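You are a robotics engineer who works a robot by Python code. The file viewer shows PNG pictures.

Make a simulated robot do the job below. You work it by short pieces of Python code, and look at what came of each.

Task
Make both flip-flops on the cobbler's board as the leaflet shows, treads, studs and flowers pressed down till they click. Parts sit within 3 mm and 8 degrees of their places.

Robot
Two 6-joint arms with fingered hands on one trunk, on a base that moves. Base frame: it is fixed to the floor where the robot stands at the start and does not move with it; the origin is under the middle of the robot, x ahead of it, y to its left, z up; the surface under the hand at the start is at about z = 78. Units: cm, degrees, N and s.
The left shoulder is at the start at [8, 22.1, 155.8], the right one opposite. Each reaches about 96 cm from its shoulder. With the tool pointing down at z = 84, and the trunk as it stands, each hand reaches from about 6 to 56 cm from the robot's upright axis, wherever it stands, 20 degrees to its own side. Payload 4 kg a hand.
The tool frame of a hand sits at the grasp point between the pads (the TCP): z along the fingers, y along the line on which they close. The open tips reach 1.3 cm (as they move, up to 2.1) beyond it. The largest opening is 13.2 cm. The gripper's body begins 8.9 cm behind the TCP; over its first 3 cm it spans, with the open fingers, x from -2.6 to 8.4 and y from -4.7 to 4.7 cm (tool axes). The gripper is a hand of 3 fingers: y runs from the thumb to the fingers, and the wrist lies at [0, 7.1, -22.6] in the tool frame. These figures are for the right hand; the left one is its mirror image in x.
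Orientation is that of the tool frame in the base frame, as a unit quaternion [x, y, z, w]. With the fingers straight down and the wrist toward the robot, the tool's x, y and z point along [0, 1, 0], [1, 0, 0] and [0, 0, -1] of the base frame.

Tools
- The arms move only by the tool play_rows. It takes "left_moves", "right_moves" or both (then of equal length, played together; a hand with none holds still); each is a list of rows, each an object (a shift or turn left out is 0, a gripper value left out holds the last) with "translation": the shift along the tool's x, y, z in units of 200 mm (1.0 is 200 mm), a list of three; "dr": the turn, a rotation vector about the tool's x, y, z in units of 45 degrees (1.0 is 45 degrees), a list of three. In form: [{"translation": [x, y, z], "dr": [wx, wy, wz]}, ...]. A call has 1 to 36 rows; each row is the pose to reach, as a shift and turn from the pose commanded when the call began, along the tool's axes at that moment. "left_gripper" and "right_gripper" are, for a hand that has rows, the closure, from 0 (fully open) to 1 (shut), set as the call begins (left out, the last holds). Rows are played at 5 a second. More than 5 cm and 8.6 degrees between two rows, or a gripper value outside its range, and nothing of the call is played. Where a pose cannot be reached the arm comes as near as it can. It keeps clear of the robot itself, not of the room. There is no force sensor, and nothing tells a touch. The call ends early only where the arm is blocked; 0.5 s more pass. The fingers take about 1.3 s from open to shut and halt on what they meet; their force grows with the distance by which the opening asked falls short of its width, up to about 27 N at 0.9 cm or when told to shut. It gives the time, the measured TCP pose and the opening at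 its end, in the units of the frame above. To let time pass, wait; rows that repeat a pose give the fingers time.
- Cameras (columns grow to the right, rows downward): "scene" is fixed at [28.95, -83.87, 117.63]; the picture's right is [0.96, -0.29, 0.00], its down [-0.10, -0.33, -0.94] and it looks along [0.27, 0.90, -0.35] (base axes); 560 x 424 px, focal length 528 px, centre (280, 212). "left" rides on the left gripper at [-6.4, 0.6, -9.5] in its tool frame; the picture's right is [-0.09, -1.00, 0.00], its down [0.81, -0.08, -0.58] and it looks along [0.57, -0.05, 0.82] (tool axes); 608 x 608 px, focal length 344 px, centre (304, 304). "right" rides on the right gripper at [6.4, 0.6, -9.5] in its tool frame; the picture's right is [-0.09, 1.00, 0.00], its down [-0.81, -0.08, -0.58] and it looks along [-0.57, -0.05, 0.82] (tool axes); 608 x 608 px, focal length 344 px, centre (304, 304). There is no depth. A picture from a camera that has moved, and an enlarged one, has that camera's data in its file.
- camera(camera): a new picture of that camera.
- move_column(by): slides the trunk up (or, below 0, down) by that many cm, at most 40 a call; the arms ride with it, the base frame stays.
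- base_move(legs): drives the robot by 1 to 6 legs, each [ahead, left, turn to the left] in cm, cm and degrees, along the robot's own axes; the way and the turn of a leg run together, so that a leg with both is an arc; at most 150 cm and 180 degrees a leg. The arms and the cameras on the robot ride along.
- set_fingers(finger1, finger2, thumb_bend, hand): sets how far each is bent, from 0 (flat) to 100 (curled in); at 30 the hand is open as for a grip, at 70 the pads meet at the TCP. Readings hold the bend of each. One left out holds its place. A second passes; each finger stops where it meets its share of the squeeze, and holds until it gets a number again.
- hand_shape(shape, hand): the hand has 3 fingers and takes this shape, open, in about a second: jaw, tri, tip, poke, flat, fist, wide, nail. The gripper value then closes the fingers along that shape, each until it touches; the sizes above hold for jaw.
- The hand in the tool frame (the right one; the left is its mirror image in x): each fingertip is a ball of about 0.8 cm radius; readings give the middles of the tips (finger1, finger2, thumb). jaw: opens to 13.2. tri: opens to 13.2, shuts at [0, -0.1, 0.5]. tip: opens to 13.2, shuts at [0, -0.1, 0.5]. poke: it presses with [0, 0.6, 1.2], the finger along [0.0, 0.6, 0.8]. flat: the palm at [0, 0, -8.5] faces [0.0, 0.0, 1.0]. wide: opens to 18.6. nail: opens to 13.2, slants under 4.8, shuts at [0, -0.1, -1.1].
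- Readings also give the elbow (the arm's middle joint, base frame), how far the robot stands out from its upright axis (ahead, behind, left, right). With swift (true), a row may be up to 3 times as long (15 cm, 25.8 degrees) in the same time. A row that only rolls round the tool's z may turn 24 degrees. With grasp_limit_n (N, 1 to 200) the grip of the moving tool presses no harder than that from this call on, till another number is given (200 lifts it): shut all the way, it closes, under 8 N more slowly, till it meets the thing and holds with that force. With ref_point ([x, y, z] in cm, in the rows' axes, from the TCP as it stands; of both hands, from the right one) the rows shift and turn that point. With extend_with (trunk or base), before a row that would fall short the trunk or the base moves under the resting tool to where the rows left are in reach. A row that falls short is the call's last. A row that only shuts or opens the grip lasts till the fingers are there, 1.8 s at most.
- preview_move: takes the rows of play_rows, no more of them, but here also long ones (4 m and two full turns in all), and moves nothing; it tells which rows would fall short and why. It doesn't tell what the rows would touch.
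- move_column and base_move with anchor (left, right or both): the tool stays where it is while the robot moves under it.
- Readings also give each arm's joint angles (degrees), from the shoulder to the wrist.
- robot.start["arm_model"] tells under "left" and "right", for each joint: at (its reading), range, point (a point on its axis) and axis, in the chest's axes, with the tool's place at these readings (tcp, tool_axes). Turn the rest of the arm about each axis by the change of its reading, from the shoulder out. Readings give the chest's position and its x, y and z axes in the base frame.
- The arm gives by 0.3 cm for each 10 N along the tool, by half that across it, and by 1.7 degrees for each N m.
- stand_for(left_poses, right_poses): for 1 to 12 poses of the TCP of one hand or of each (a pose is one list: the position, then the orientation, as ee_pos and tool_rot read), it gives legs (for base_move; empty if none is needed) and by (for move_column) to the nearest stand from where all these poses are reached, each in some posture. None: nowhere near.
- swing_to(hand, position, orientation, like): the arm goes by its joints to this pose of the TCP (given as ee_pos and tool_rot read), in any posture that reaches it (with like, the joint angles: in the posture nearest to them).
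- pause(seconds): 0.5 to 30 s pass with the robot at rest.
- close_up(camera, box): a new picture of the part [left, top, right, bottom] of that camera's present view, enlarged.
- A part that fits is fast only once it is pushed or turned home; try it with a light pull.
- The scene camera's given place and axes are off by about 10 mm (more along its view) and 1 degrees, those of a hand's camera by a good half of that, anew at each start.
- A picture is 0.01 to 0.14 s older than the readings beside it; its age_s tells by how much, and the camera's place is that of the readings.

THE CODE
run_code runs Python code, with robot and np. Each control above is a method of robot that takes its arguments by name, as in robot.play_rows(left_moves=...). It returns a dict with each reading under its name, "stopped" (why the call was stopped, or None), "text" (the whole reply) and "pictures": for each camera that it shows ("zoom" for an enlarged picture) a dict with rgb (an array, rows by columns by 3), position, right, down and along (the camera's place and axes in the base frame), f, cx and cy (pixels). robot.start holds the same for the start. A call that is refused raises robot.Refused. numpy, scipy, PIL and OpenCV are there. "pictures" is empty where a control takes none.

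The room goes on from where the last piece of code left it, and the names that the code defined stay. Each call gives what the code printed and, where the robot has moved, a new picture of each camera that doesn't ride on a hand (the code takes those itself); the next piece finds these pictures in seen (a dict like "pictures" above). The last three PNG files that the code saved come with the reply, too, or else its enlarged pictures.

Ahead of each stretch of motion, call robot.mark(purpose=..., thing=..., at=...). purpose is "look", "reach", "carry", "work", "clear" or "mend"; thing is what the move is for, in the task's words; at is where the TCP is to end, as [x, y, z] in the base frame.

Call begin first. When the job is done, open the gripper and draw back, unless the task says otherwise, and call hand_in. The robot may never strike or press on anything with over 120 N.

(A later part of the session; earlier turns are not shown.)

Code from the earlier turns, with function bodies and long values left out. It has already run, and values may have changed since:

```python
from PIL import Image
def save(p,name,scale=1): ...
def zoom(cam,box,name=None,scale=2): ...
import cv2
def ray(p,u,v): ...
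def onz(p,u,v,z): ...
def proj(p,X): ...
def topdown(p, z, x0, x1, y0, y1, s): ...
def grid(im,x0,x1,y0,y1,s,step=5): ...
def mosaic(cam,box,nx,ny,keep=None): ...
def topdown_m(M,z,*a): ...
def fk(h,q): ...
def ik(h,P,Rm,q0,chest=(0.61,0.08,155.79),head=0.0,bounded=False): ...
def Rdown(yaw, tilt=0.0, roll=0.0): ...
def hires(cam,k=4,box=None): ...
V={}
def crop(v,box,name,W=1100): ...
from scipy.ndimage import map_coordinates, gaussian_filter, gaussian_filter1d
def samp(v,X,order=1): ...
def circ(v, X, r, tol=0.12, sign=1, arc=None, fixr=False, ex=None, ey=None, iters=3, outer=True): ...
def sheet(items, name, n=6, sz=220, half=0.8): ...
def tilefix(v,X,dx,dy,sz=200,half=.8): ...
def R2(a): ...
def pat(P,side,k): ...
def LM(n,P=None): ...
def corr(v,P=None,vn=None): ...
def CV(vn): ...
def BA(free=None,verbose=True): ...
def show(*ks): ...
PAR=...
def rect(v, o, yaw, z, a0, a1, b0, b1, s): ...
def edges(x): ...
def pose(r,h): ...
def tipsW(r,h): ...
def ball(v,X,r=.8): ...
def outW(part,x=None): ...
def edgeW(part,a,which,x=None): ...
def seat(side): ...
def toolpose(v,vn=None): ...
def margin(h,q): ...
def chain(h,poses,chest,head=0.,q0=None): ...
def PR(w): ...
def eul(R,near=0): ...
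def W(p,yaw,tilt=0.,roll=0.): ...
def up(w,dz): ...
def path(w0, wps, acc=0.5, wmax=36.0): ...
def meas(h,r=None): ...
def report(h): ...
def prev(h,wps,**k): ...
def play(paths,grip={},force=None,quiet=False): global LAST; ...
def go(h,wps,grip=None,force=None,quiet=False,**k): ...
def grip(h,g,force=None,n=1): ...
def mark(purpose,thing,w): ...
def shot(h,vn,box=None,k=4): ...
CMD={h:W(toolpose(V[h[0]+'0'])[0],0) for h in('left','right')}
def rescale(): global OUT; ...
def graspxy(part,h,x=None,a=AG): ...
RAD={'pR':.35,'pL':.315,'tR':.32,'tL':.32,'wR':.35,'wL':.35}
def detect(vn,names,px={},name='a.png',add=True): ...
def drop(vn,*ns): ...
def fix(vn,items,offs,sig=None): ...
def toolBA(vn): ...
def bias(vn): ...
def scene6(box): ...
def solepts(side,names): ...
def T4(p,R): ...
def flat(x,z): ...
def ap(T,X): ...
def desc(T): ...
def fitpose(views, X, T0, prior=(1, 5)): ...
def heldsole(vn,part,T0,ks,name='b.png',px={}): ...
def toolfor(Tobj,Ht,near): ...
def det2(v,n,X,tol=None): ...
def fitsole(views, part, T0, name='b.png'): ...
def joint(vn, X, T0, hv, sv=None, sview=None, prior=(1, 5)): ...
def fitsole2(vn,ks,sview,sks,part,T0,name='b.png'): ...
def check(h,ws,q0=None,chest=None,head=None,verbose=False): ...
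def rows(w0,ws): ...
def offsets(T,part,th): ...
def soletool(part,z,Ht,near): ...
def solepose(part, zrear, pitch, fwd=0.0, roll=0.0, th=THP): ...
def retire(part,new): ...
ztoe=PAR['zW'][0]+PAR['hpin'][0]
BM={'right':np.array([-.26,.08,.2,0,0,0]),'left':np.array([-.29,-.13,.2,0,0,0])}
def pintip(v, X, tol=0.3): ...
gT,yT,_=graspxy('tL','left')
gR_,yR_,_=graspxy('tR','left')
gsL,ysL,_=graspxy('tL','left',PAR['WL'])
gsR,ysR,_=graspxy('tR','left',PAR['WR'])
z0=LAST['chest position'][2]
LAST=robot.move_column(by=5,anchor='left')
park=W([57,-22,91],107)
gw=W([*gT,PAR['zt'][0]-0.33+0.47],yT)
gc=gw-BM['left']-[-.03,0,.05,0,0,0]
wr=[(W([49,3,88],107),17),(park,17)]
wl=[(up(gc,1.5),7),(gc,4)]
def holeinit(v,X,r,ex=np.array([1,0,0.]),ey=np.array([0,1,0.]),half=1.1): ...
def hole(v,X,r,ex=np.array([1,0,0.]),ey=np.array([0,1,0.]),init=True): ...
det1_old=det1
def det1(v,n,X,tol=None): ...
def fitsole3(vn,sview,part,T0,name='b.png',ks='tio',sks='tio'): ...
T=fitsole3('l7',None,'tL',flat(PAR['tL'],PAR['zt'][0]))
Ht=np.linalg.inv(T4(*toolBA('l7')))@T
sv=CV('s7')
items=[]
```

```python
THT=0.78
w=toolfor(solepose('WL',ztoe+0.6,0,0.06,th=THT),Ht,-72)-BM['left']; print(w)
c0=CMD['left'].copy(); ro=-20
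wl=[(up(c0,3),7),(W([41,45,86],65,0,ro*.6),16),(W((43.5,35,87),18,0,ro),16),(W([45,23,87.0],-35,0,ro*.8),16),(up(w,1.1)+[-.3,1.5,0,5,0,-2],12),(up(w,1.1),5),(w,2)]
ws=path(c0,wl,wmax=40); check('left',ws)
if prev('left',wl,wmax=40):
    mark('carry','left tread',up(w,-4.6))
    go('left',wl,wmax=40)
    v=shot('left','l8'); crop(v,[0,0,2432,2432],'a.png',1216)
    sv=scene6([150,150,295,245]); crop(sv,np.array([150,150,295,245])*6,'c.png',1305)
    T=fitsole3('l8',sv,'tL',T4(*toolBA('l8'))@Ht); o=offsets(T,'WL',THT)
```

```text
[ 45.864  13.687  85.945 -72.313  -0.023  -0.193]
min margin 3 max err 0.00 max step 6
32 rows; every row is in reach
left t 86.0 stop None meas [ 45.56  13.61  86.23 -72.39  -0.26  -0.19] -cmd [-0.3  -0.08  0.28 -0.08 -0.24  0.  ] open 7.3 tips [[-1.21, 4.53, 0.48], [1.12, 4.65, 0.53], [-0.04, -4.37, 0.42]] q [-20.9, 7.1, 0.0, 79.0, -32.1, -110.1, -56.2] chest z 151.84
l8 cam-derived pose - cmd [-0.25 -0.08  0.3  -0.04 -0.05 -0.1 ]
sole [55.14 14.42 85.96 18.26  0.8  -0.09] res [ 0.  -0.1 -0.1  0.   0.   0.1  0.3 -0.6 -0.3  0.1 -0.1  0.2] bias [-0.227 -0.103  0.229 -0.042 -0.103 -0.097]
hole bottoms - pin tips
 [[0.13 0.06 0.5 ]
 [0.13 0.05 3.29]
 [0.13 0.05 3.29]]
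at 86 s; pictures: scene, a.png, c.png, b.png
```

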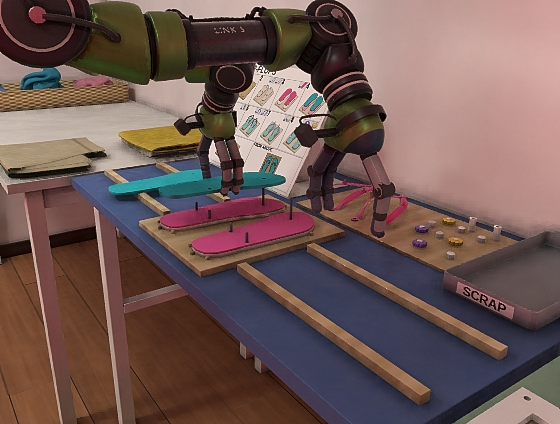

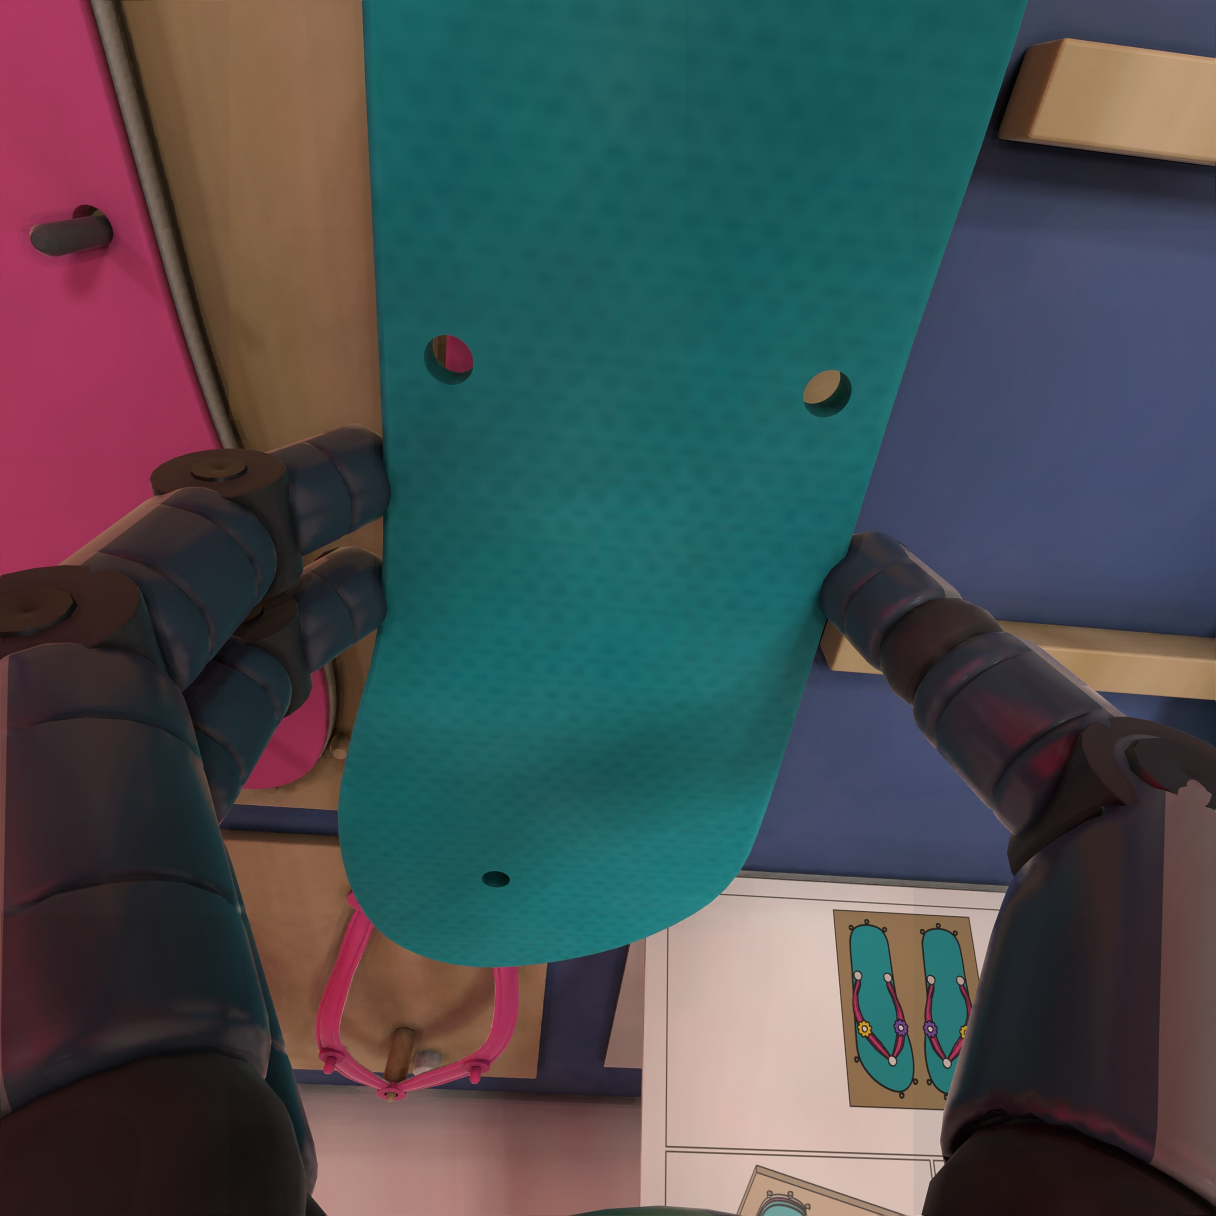

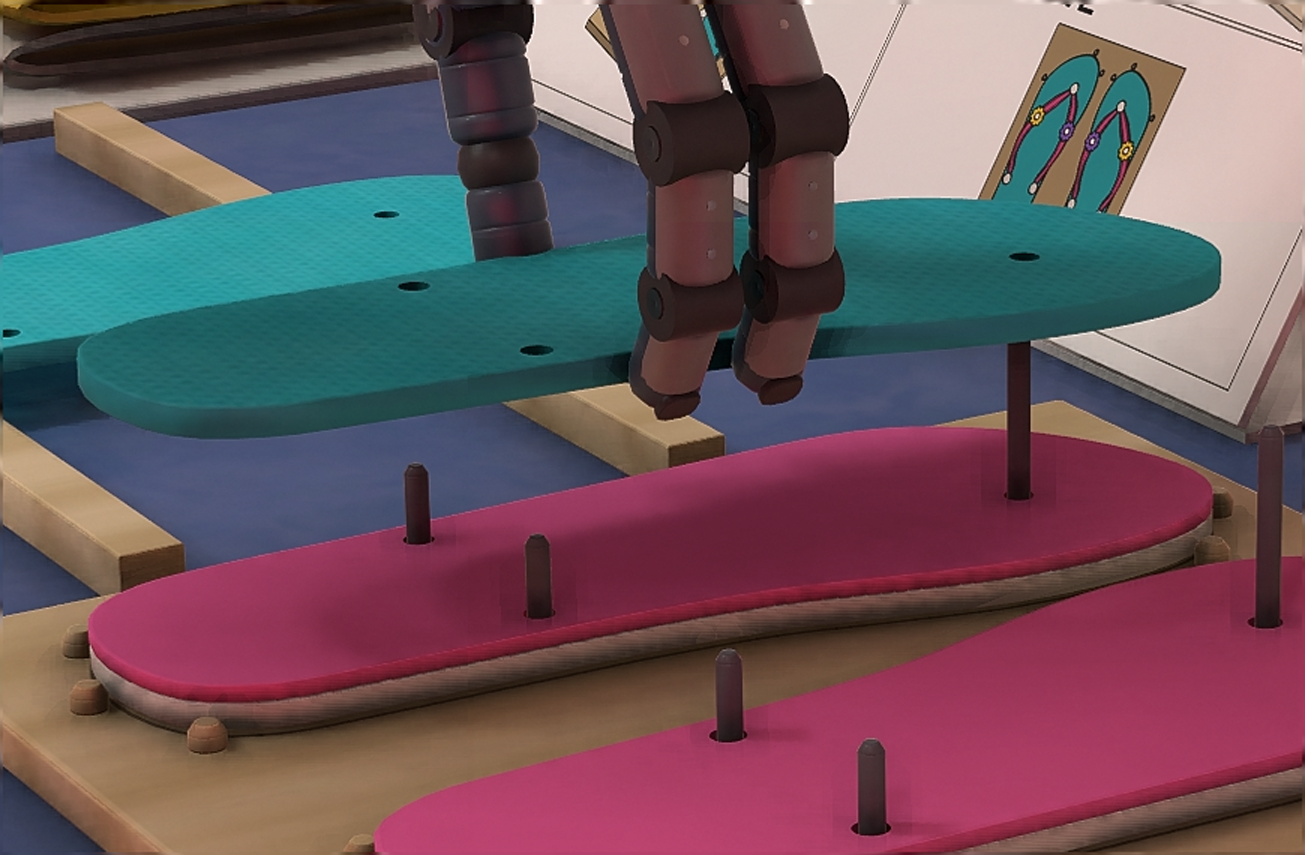

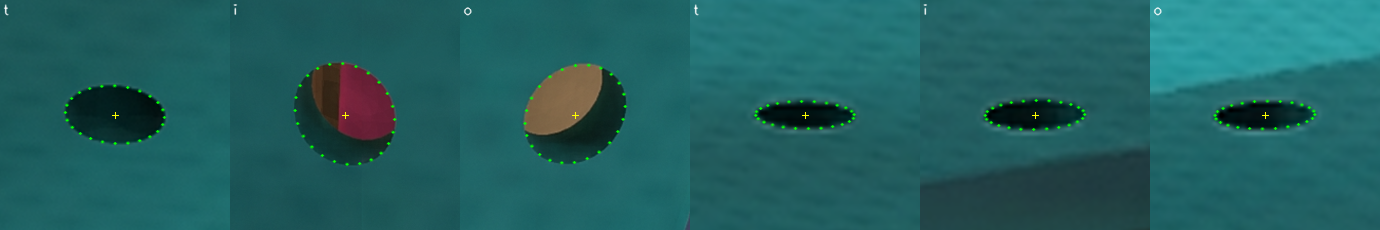

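```python
it=detect('l8',['WR_i^','gR2'],px={'WR_i^':(38,237),'gR2':(339,753)},name='a.png')
T=fitsole3('l8',sv,'tL',T); o=offsets(T,'WL',THT)
```

```text
WR_i^ d [ 0.01 -0.16] r 0.115 q 0.016
gR2 d [ 0.03 -0.09] r 0.250 q 0.003
sole [55.18 14.52 85.92 18.14  0.79 -0.11] res [ 0.  -0.  -0.2  0.1  0.4 -0.1  0.7 -0.1  0.1  0.4  0.7  0.5  0.3  0.4 -0.8 -0.5] bias [-0.188  0.013  0.179 -0.159 -0.071 -0.048]
hole bottoms - pin tips
 [[0.17 0.16 0.45]
 [0.16 0.17 3.25]
 [0.17 0.18 3.24]]
at 86 s; pictures: a.png, b.png
```

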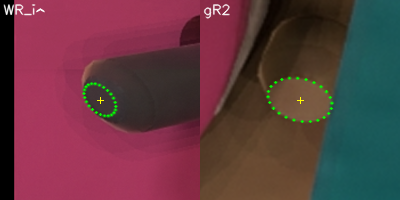

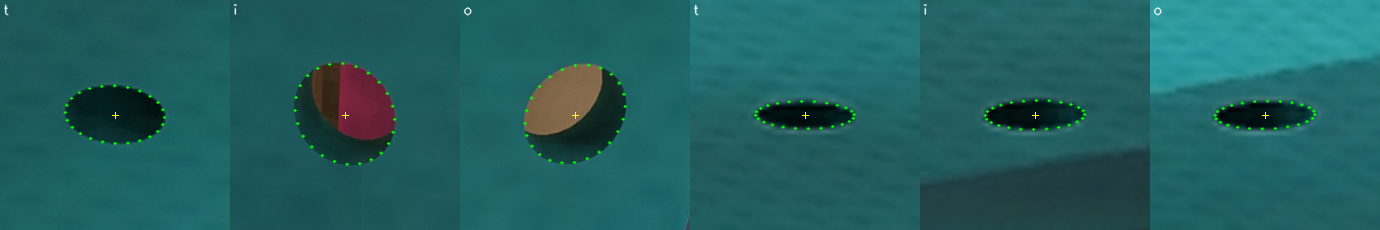

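```python
Ht=np.linalg.inv(T4(*toolBA('l8')))@T
w=CMD['left']+np.array([-.06,-.07,-1.55,0,0,0])
go('left',[(up(w,1.25),1),(w,1.5)],acc=0.3)
v=shot('left','l9',[0,100,508,560]); crop(v,[0,0,2432,2432],'a.png',1216)
sv=scene6([150,160,295,245]); crop(sv,np.array([150,160,295,245])*6,'c.png',1305)
it=detect('l9',['gR2'],name='b.png')
T=fitsole3('l9',sv,'tL',T4(*toolBA('l9'))@Ht); o=offsets(T,'WL',THT)
for k in'ti':
    n='WL_'+k+'^'; c=pintip(sv,LM(n)); print(n,c['X']-LM(n),c['wid'])
```

```text
left t 87.9 stop None meas [ 45.54  13.46  84.65 -72.39  -0.26  -0.19] -cmd [-0.26 -0.16  0.25 -0.08 -0.24  0.  ] open 7.3 tips [[-1.21, 4.53, 0.48], [1.12, 4.65, 0.53], [-0.04, -4.37, 0.42]] q [-21.1, 7.5, 0.0, 75.9, -31.5, -108.0, -54.5] chest z 151.84
l9 cam-derived pose - cmd [-0.42 -0.08  0.26  0.   -0.16 -0.11]
gR2 d [-0.12  0.  ] r 0.252 q 0.003
sole [55.01 14.38 84.43 18.3   0.87 -0.16] res [ 0.  -0.  -0.   0.  -0.   0.1  0.1 -0.1 -0.2  0.1 -0.3  0.1  0.  -0. ] bias [-0.29  -0.079  0.25  -0.004 -0.156 -0.108]
hole bottoms - pin tips
 [[ 0.    0.02 -1.04]
 [ 0.01  0.    1.77]
 [ 0.    0.    1.76]]
WL_t^ [ 0.183 -0.051 -0.22 ] 0.55
WL_i^ [-0.03   0.005 -0.001] 0.51
at 88 s; pictures: scene, a.png, c.png, b.png
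```

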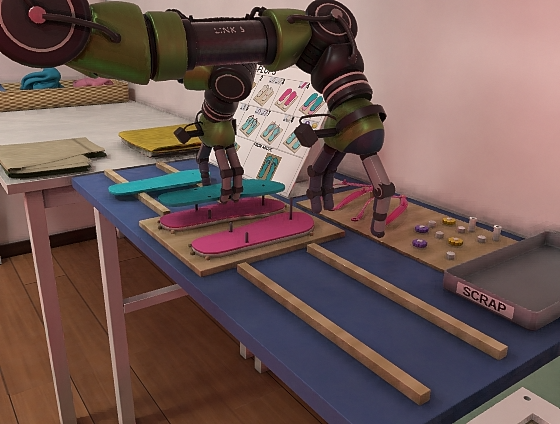

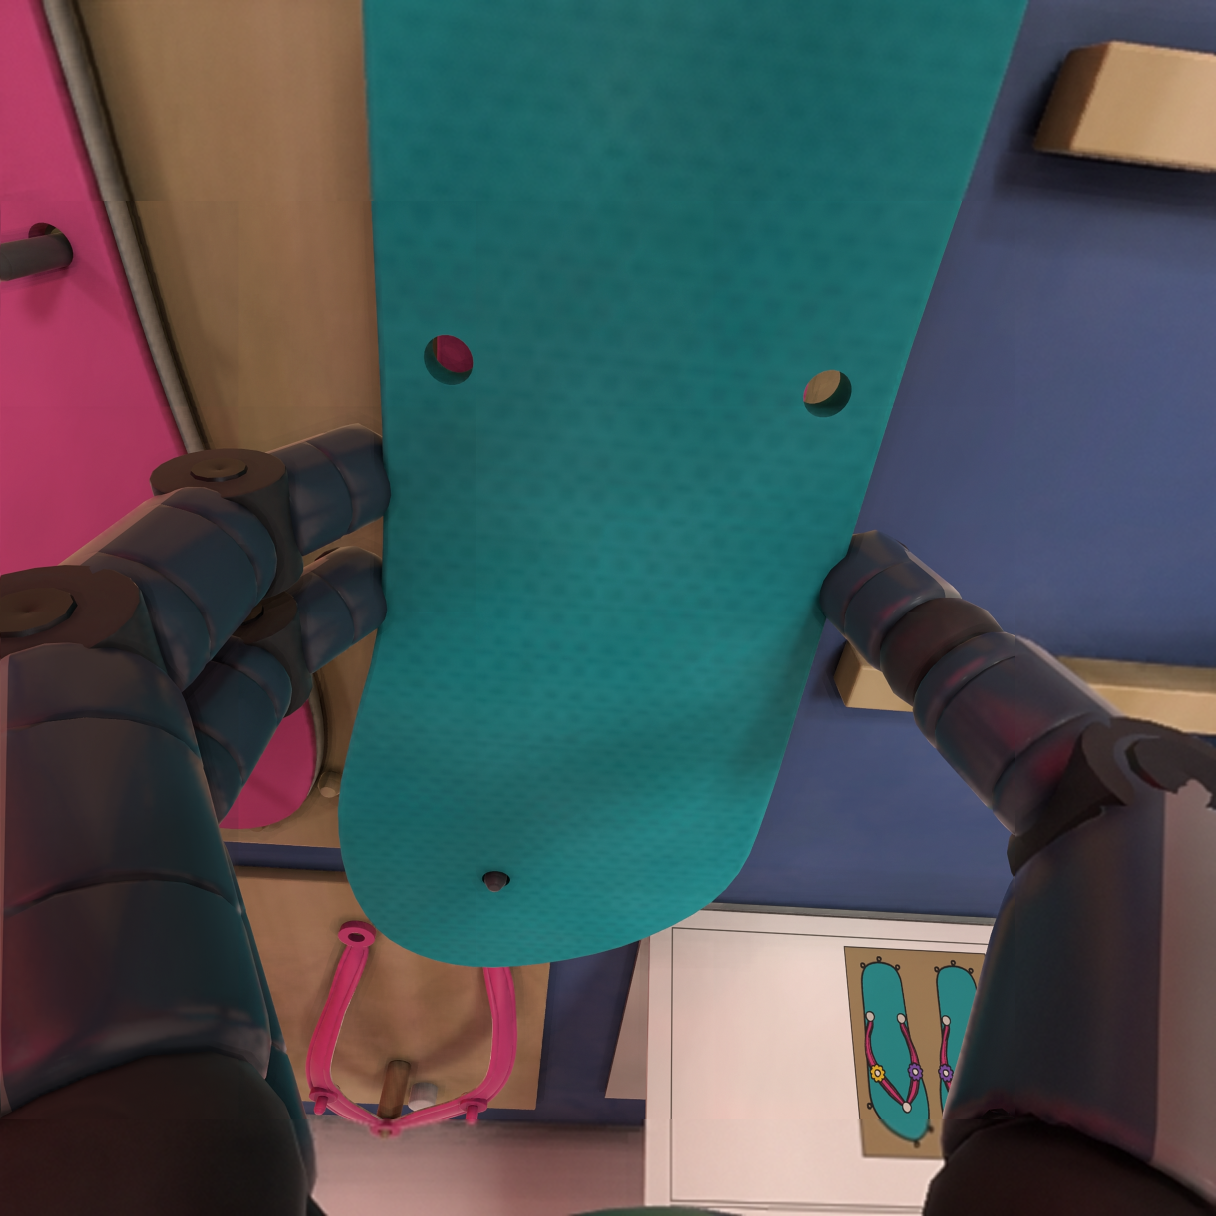

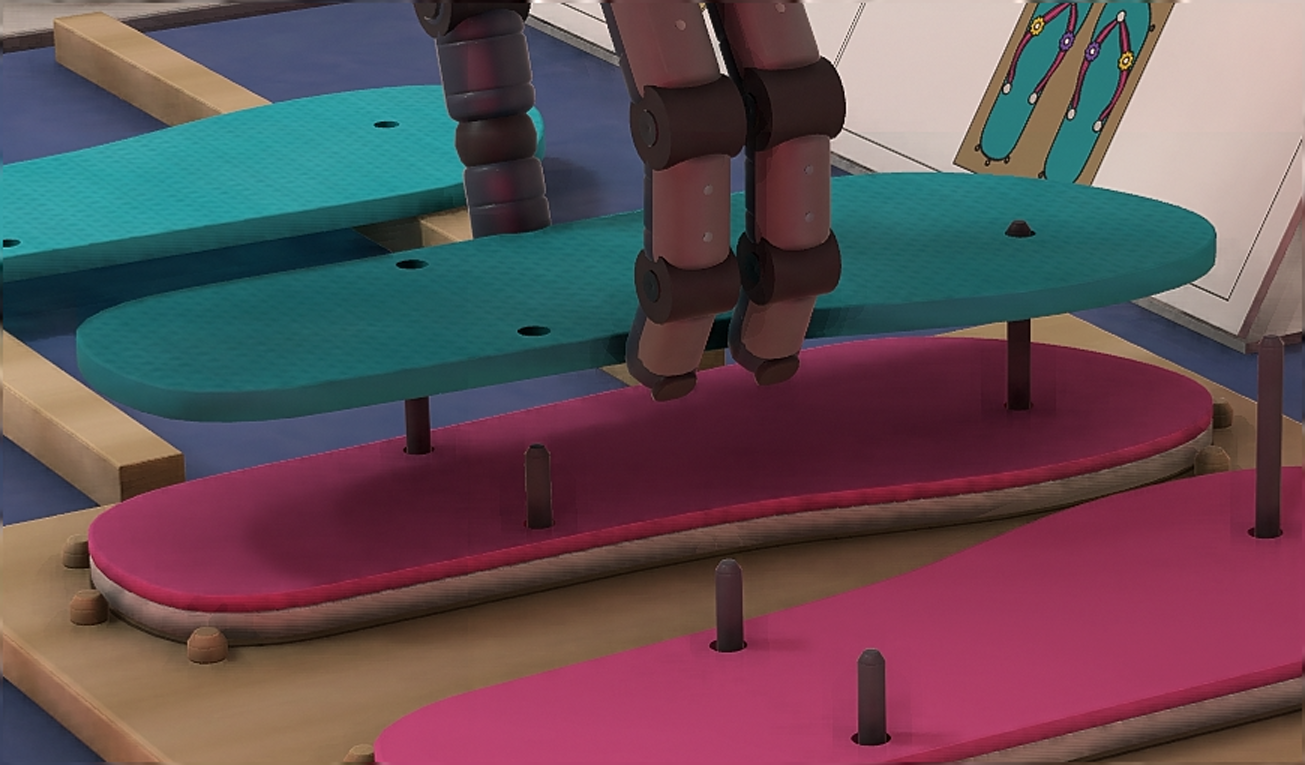

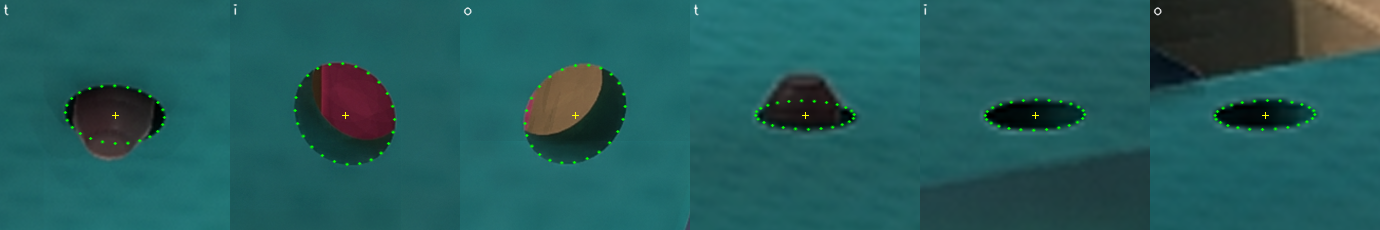

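```python
w=CMD['left']+np.array([.03,.0,-2.95,0,0,0])
go('left',[(up(w,1.5),3),(w,2)],acc=0.3)
p=robot.camera(camera='left')['pictures']['left']; save(p,'a.png',1.6)
sv=scene6([150,175,295,245]); crop(sv,np.array([150,175,295,245])*6,'c.png',1305)
```

```text
left t 89.9 stop None meas [ 45.41  13.52  81.85 -72.39  -0.26  -0.19] -cmd [-0.42 -0.1   0.4  -0.08 -0.24  0.  ] open 7.3 tips [[-1.21, 4.53, 0.48], [1.12, 4.65, 0.53], [-0.04, -4.37, 0.42]] q [-21.1, 8.9, 0.0, 68.9, -30.7, -103.3, -51.5] chest z 151.84
at 90 s; pictures: scene, a.png, c.png
```

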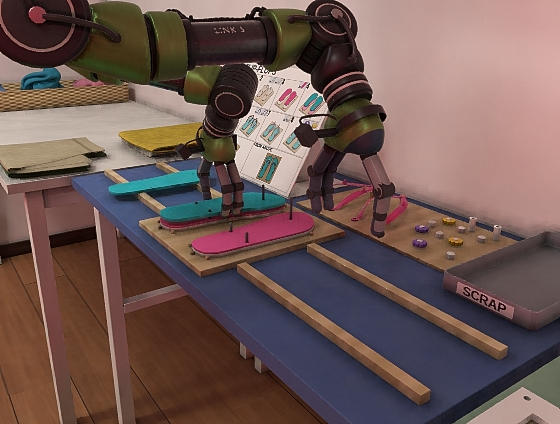

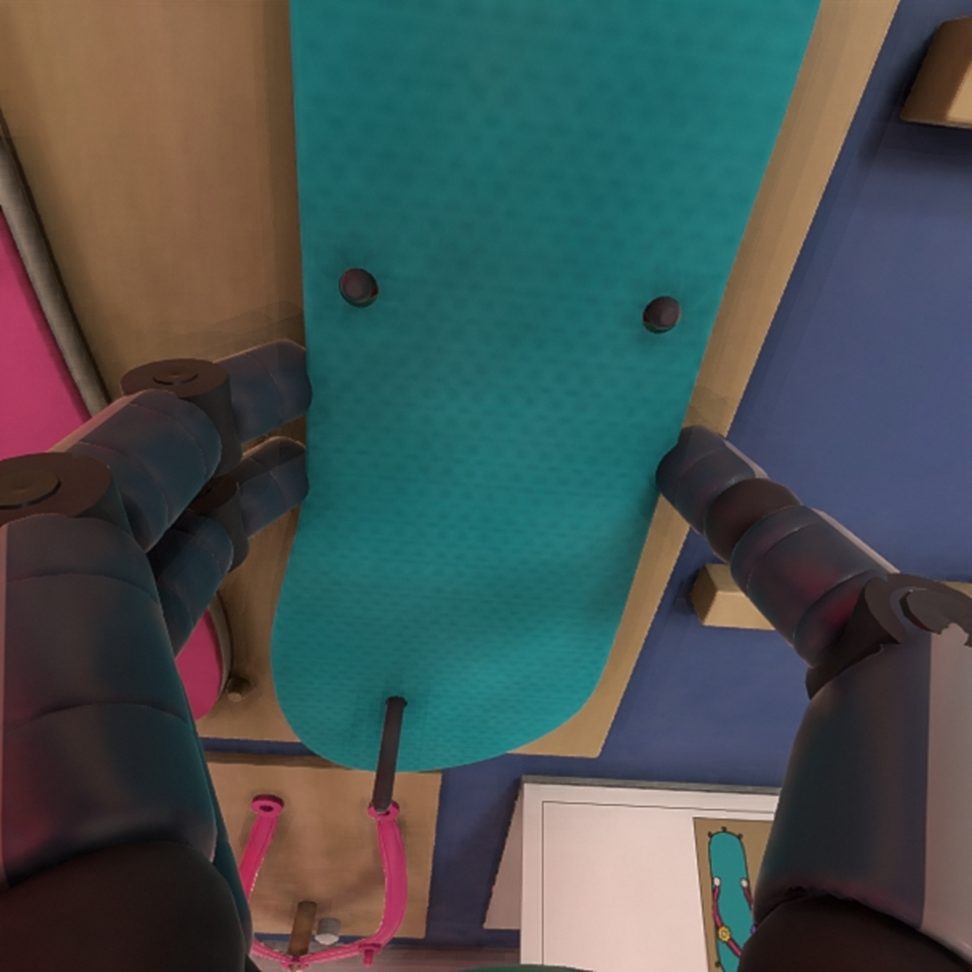

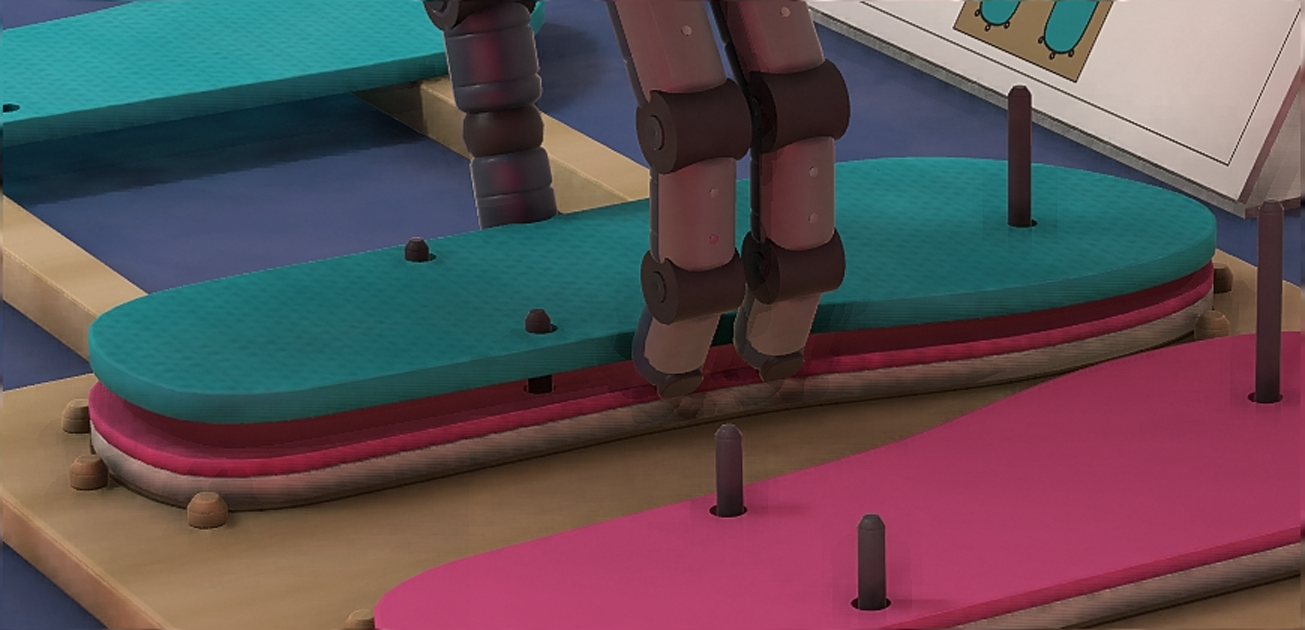

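```python
mark('clear','left tread',CMD['left'])
grip('left',0.29)
v=shot('left','l10',[0,100,508,560]); crop(v,[0,0,2432,2432],'a.png',1216)
svA=scene6([150,175,295,245]); crop(svA,np.array([150,175,295,245])*6,'c.png',1305)
def side(v,part,a_list,which,name,z0=78.9,z1=82.4,s=110,wa=1.2):
    # upright strips of the stack's edge, for reading heights
    tiles=[]; x=PAR[part]
    for a in a_list:
        e=edgeW(part,a,which,x); e2=edgeW(part,a+.5,which,x); d=np.r_[(e2-e)/np.linalg.norm(e2-e),0]
        zs=z1-(np.arange(int((z1-z0)*s))+.5)/s; hs=(np.arange(int(2*wa*s))+.5)/s-wa
        P=np.r_[e,0]+hs[None,:,None]*d+zs[:,None,None]*np.array([0,0,1.])
        t=np.clip(samp(v,P,3)*1.5,0,255).astype(np.uint8).copy()
        for z in np.arange(79,z1,.5):
            r=int((z1-z)*s); cv2.line(t,(0,r),(14,r),(255,255,0),1); cv2.putText(t,'%.1f'%z,(16,r+4),0,.38,(255,255,255),1)
        cv2.putText(t,'a=%g'%a,(100,14),0,.5,(255,255,0),1); tiles.append(t)
    im=np.hstack(tiles)
    if name: Image.fromarray(im).save(name)
    return im
imA=side(svA,'WL',[-18,-15,-12.5,-4,-1],'i','b.png')
```

```text
left t 91.1 stop None meas [ 45.4   13.53  81.84 -72.39  -0.15  -0.21] -cmd [-0.43 -0.09  0.39 -0.08 -0.13 -0.02] open 9.26 tips [[-1.18, 5.47, 0.62], [1.21, 5.45, 0.49], [0.03, -5.64, 0.35]] q [-21.1, 8.9, 0.0, 69.0, -30.7, -103.2, -51.5] chest z 151.84
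l10 cam-derived pose - cmd [-0.2   0.06  0.19 -0.04 -0.12 -0.11]
at 91 s; pictures: scene, a.png, c.png, b.png
```

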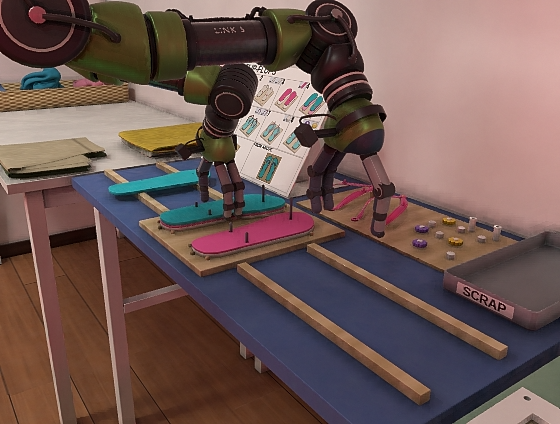

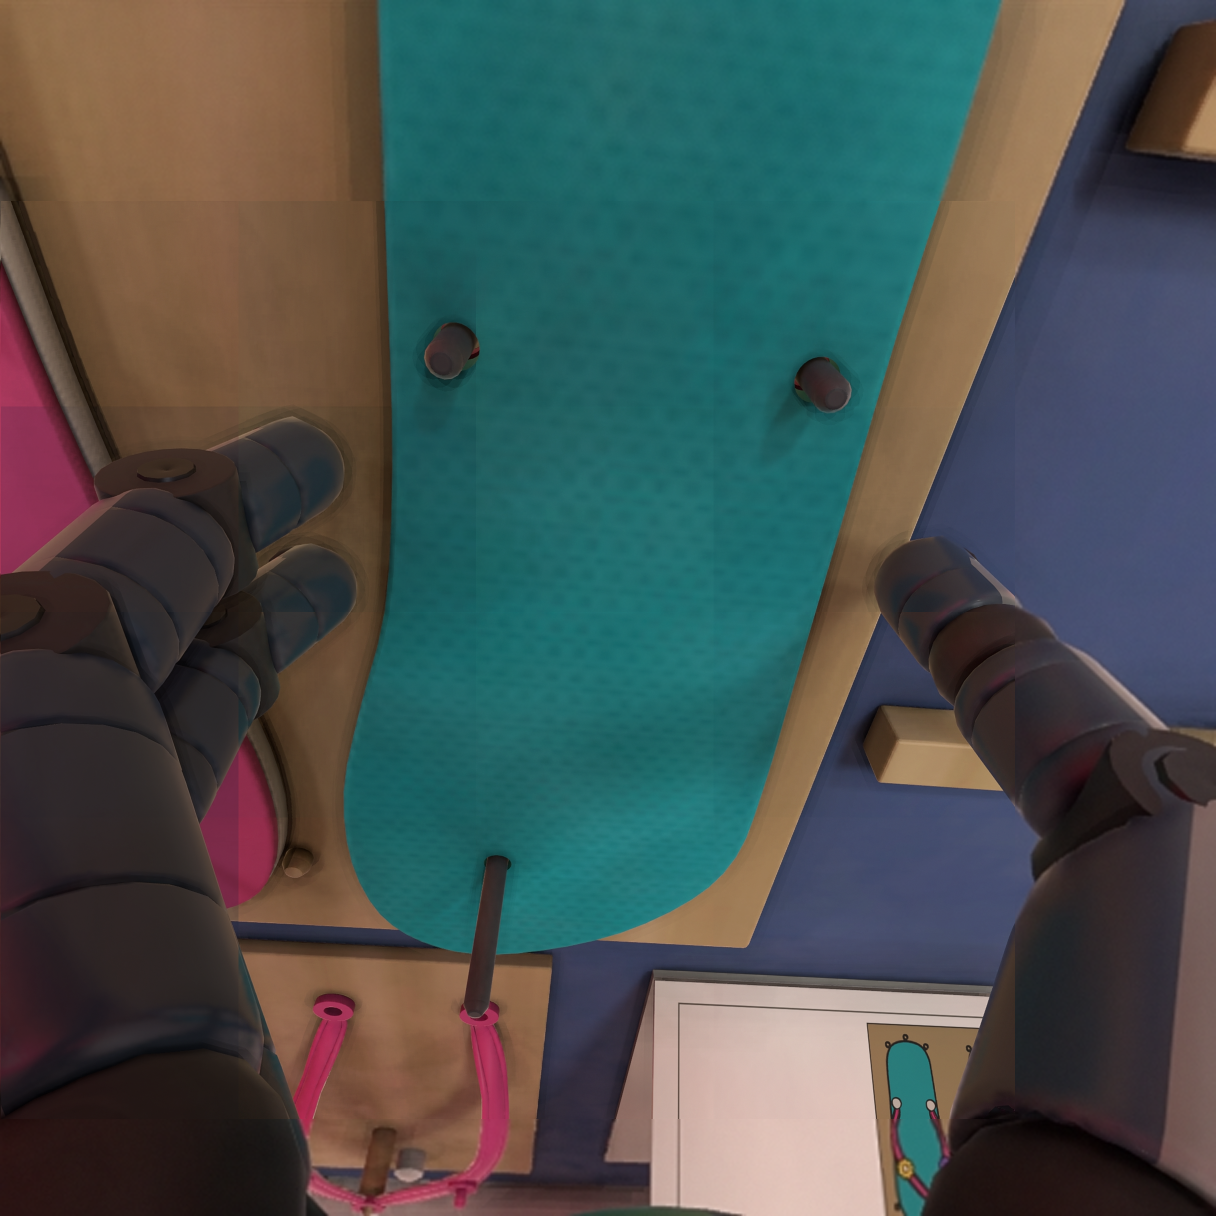

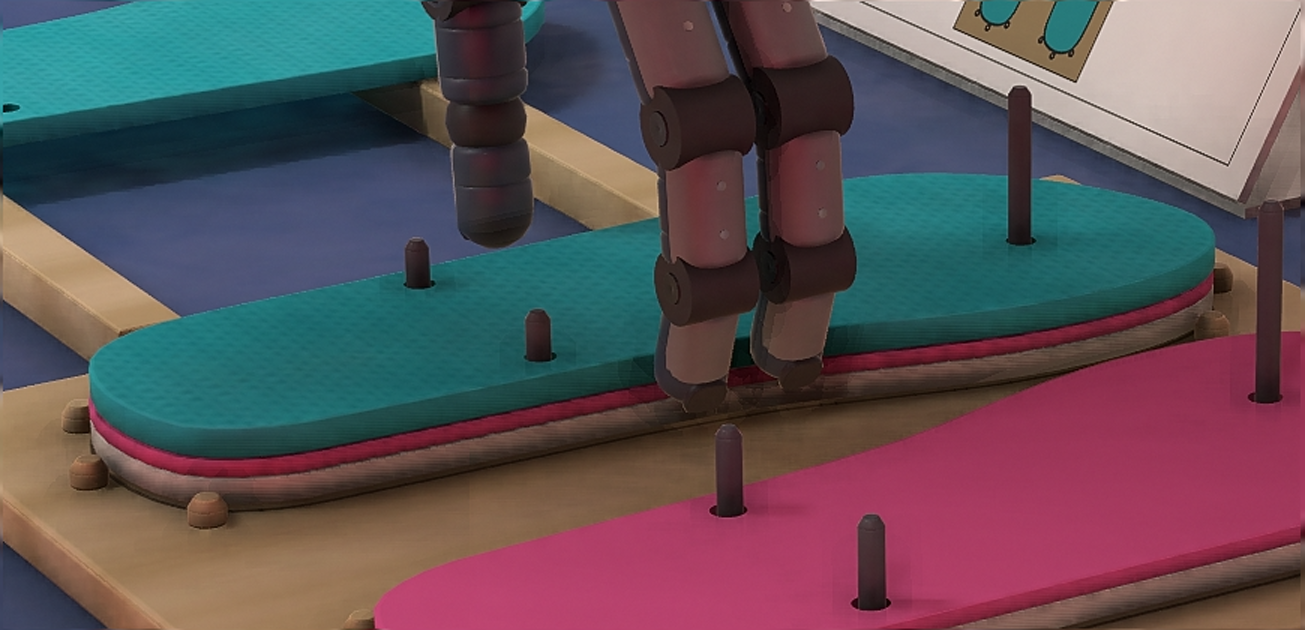

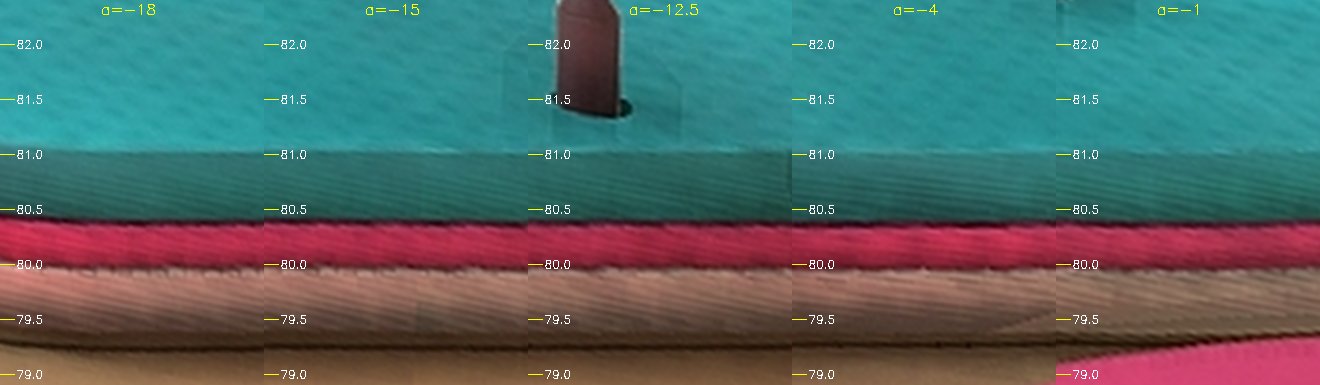

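```python
def onsole(part,a,b):
    x=PAR[part]; s=1 if part[1]=='R' else -1; return R2(x[2])@np.array([a,s*b])+x[:2]
ZT=81.08
c0=CMD['left'].copy(); bl=np.array([-.28,-.08,.25,0,0,0])
wc=W([*onsole('WL',-10.3,-2.1),ZT+1.3],PAR['WL'][2]-90)-bl
mark('work','left tread',wc)
go('left',[(up(c0,1.9),6)],acc=0.3,quiet=True)
go('left',[(up(wc,1.2),1.5)],grip=1.0,force=200,acc=0.3)
go('left',[(up(wc,0),3),(up(wc,-1.1),1.5)],acc=0.3)
sv=scene6([150,165,295,245]); crop(sv,np.array([150,165,295,245])*6,'c.png',1305)
imB=side(sv,'WL',[-18,-15,-12.5,-4,-1],'i',None); Image.fromarray(np.vstack([imA,imB])).save('b.png')
```

```text
left t 93.6 stop None meas [ 44.37  13.01  83.63 -71.81   0.15   0.21] -cmd [-0.47 -0.2   0.3  -0.02  0.15  0.21] open 5.57 tips [[-1.23, 3.85, 0.56], [1.13, 3.58, 0.53], [-0.04, -3.73, 0.43]] q [-22.4, 6.9, 0.0, 74.6, -31.0, -107.4, -51.9] chest z 151.84
left t 96.1 stop None meas [ 44.76  12.66  81.98 -71.94   0.23  -0.04] -cmd [-0.08 -0.55  0.95 -0.15  0.23 -0.04] open 0.13 tips [[-1.18, 0.34, 0.21], [1.12, 0.22, 0.18], [-0.03, 0.03, -0.14]] q [-22.4, 8.1, 0.0, 70.2, -30.4, -104.4, -50.0] chest z 151.76
at 96 s; pictures: scene, c.png, b.png
```

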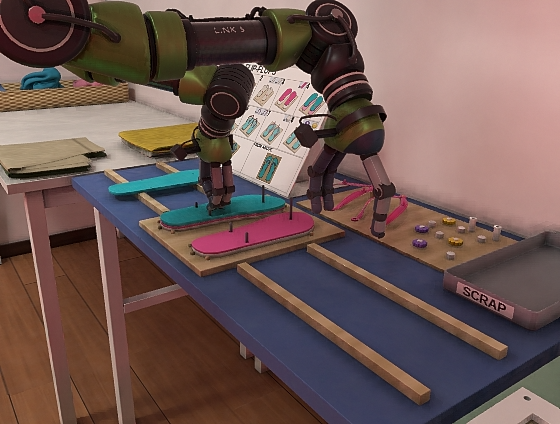

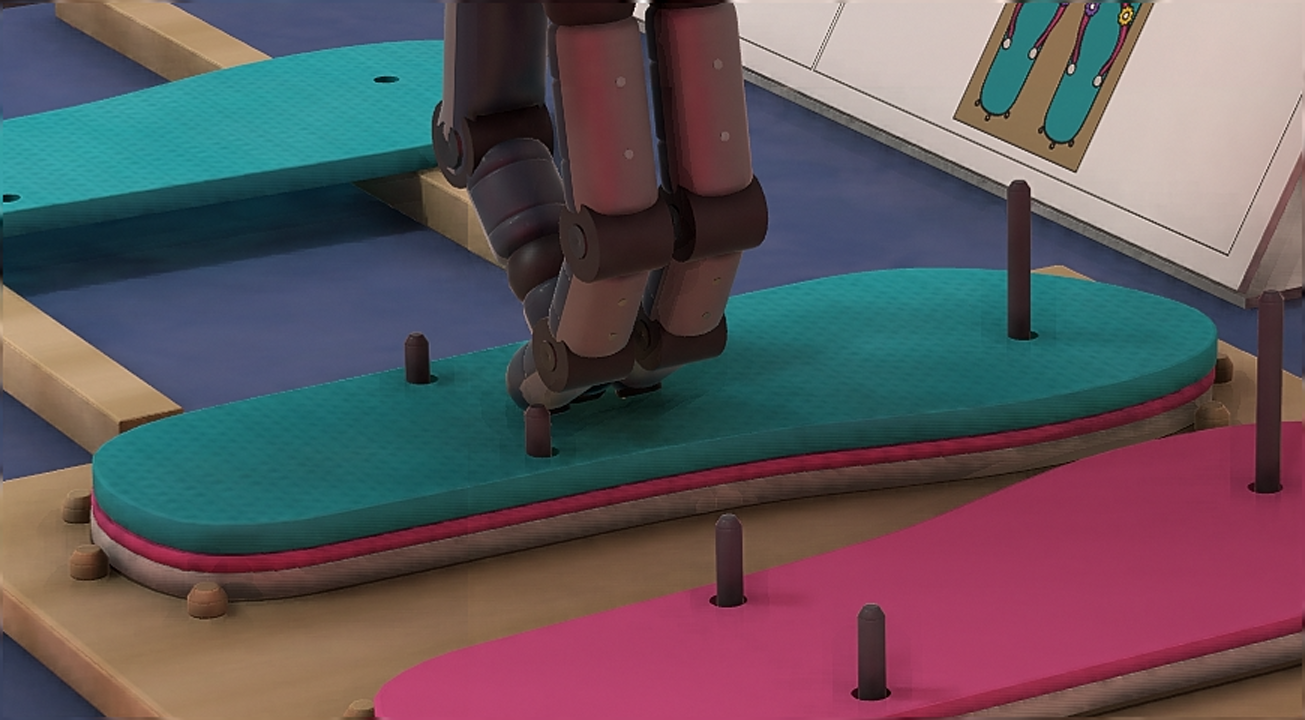

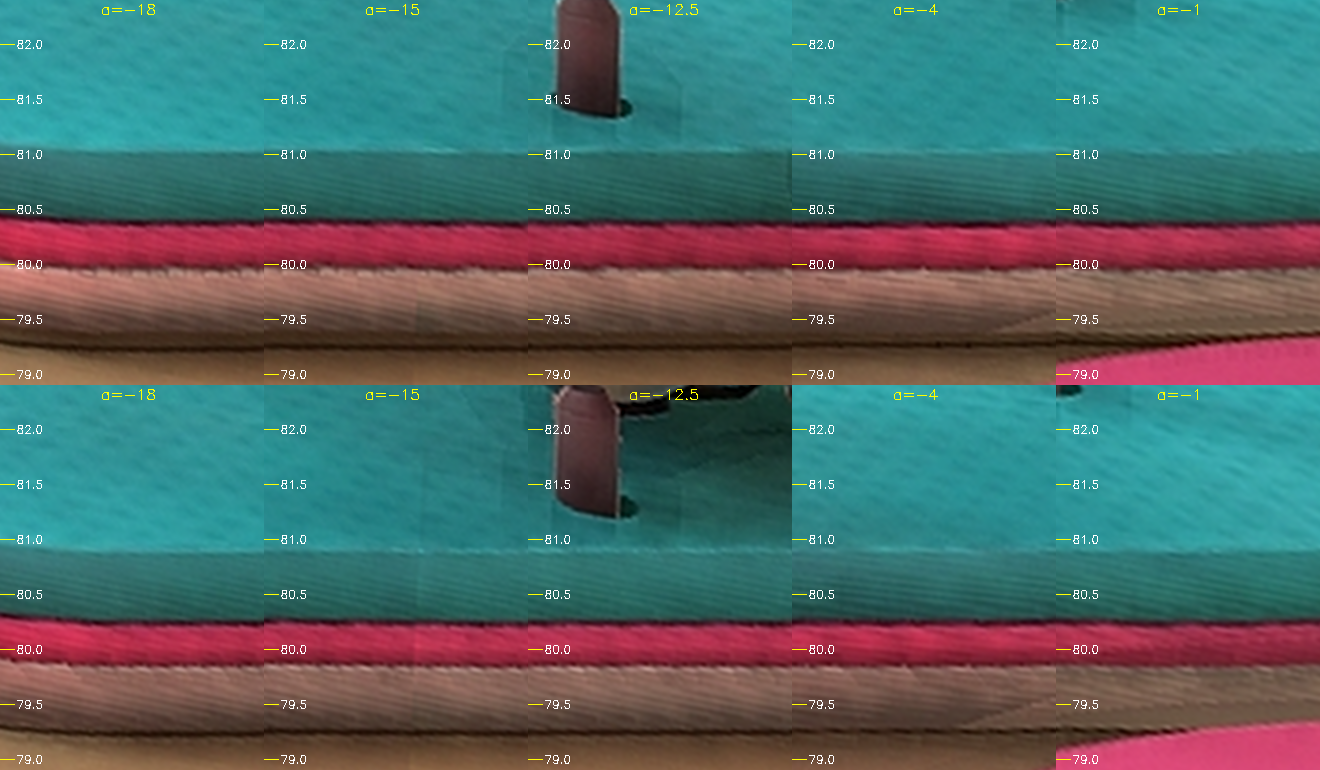

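```python
c0=CMD['left'].copy()
wc2=W([*onsole('WL',-3.6,-1.5),ZT+1.3],PAR['WL'][2]-90)-bl
mark('work','left tread',wc2)
go('left',[(up(c0,2.2),5),(up(wc2,1.1),10),(up(wc2,-.2),4),(up(wc2,-1.45),1.8)],acc=0.35)
sv=scene6([150,165,295,245]); crop(sv,np.array([150,165,295,245])*6,'c.png',1305)
imC=side(sv,'WL',[-18,-15,-12.5,-4,-1],'i',None); Image.fromarray(np.vstack([imA,imB,imC])).save('b.png')
```

```text
left t 99.3 stop None meas [ 51.28  14.62  81.71 -71.7    0.3    0.42] -cmd [-0.11 -0.11  1.03  0.1   0.3   0.42] open 0.0 tips [[-1.21, -0.56, 0.06], [1.22, -0.66, 0.05], [-0.04, 0.72, -0.09]] q [-17.7, 18.9, 0.0, 54.7, -32.2, -98.3, -51.6] chest z 151.82
at 99 s; pictures: scene, c.png, b.png
```

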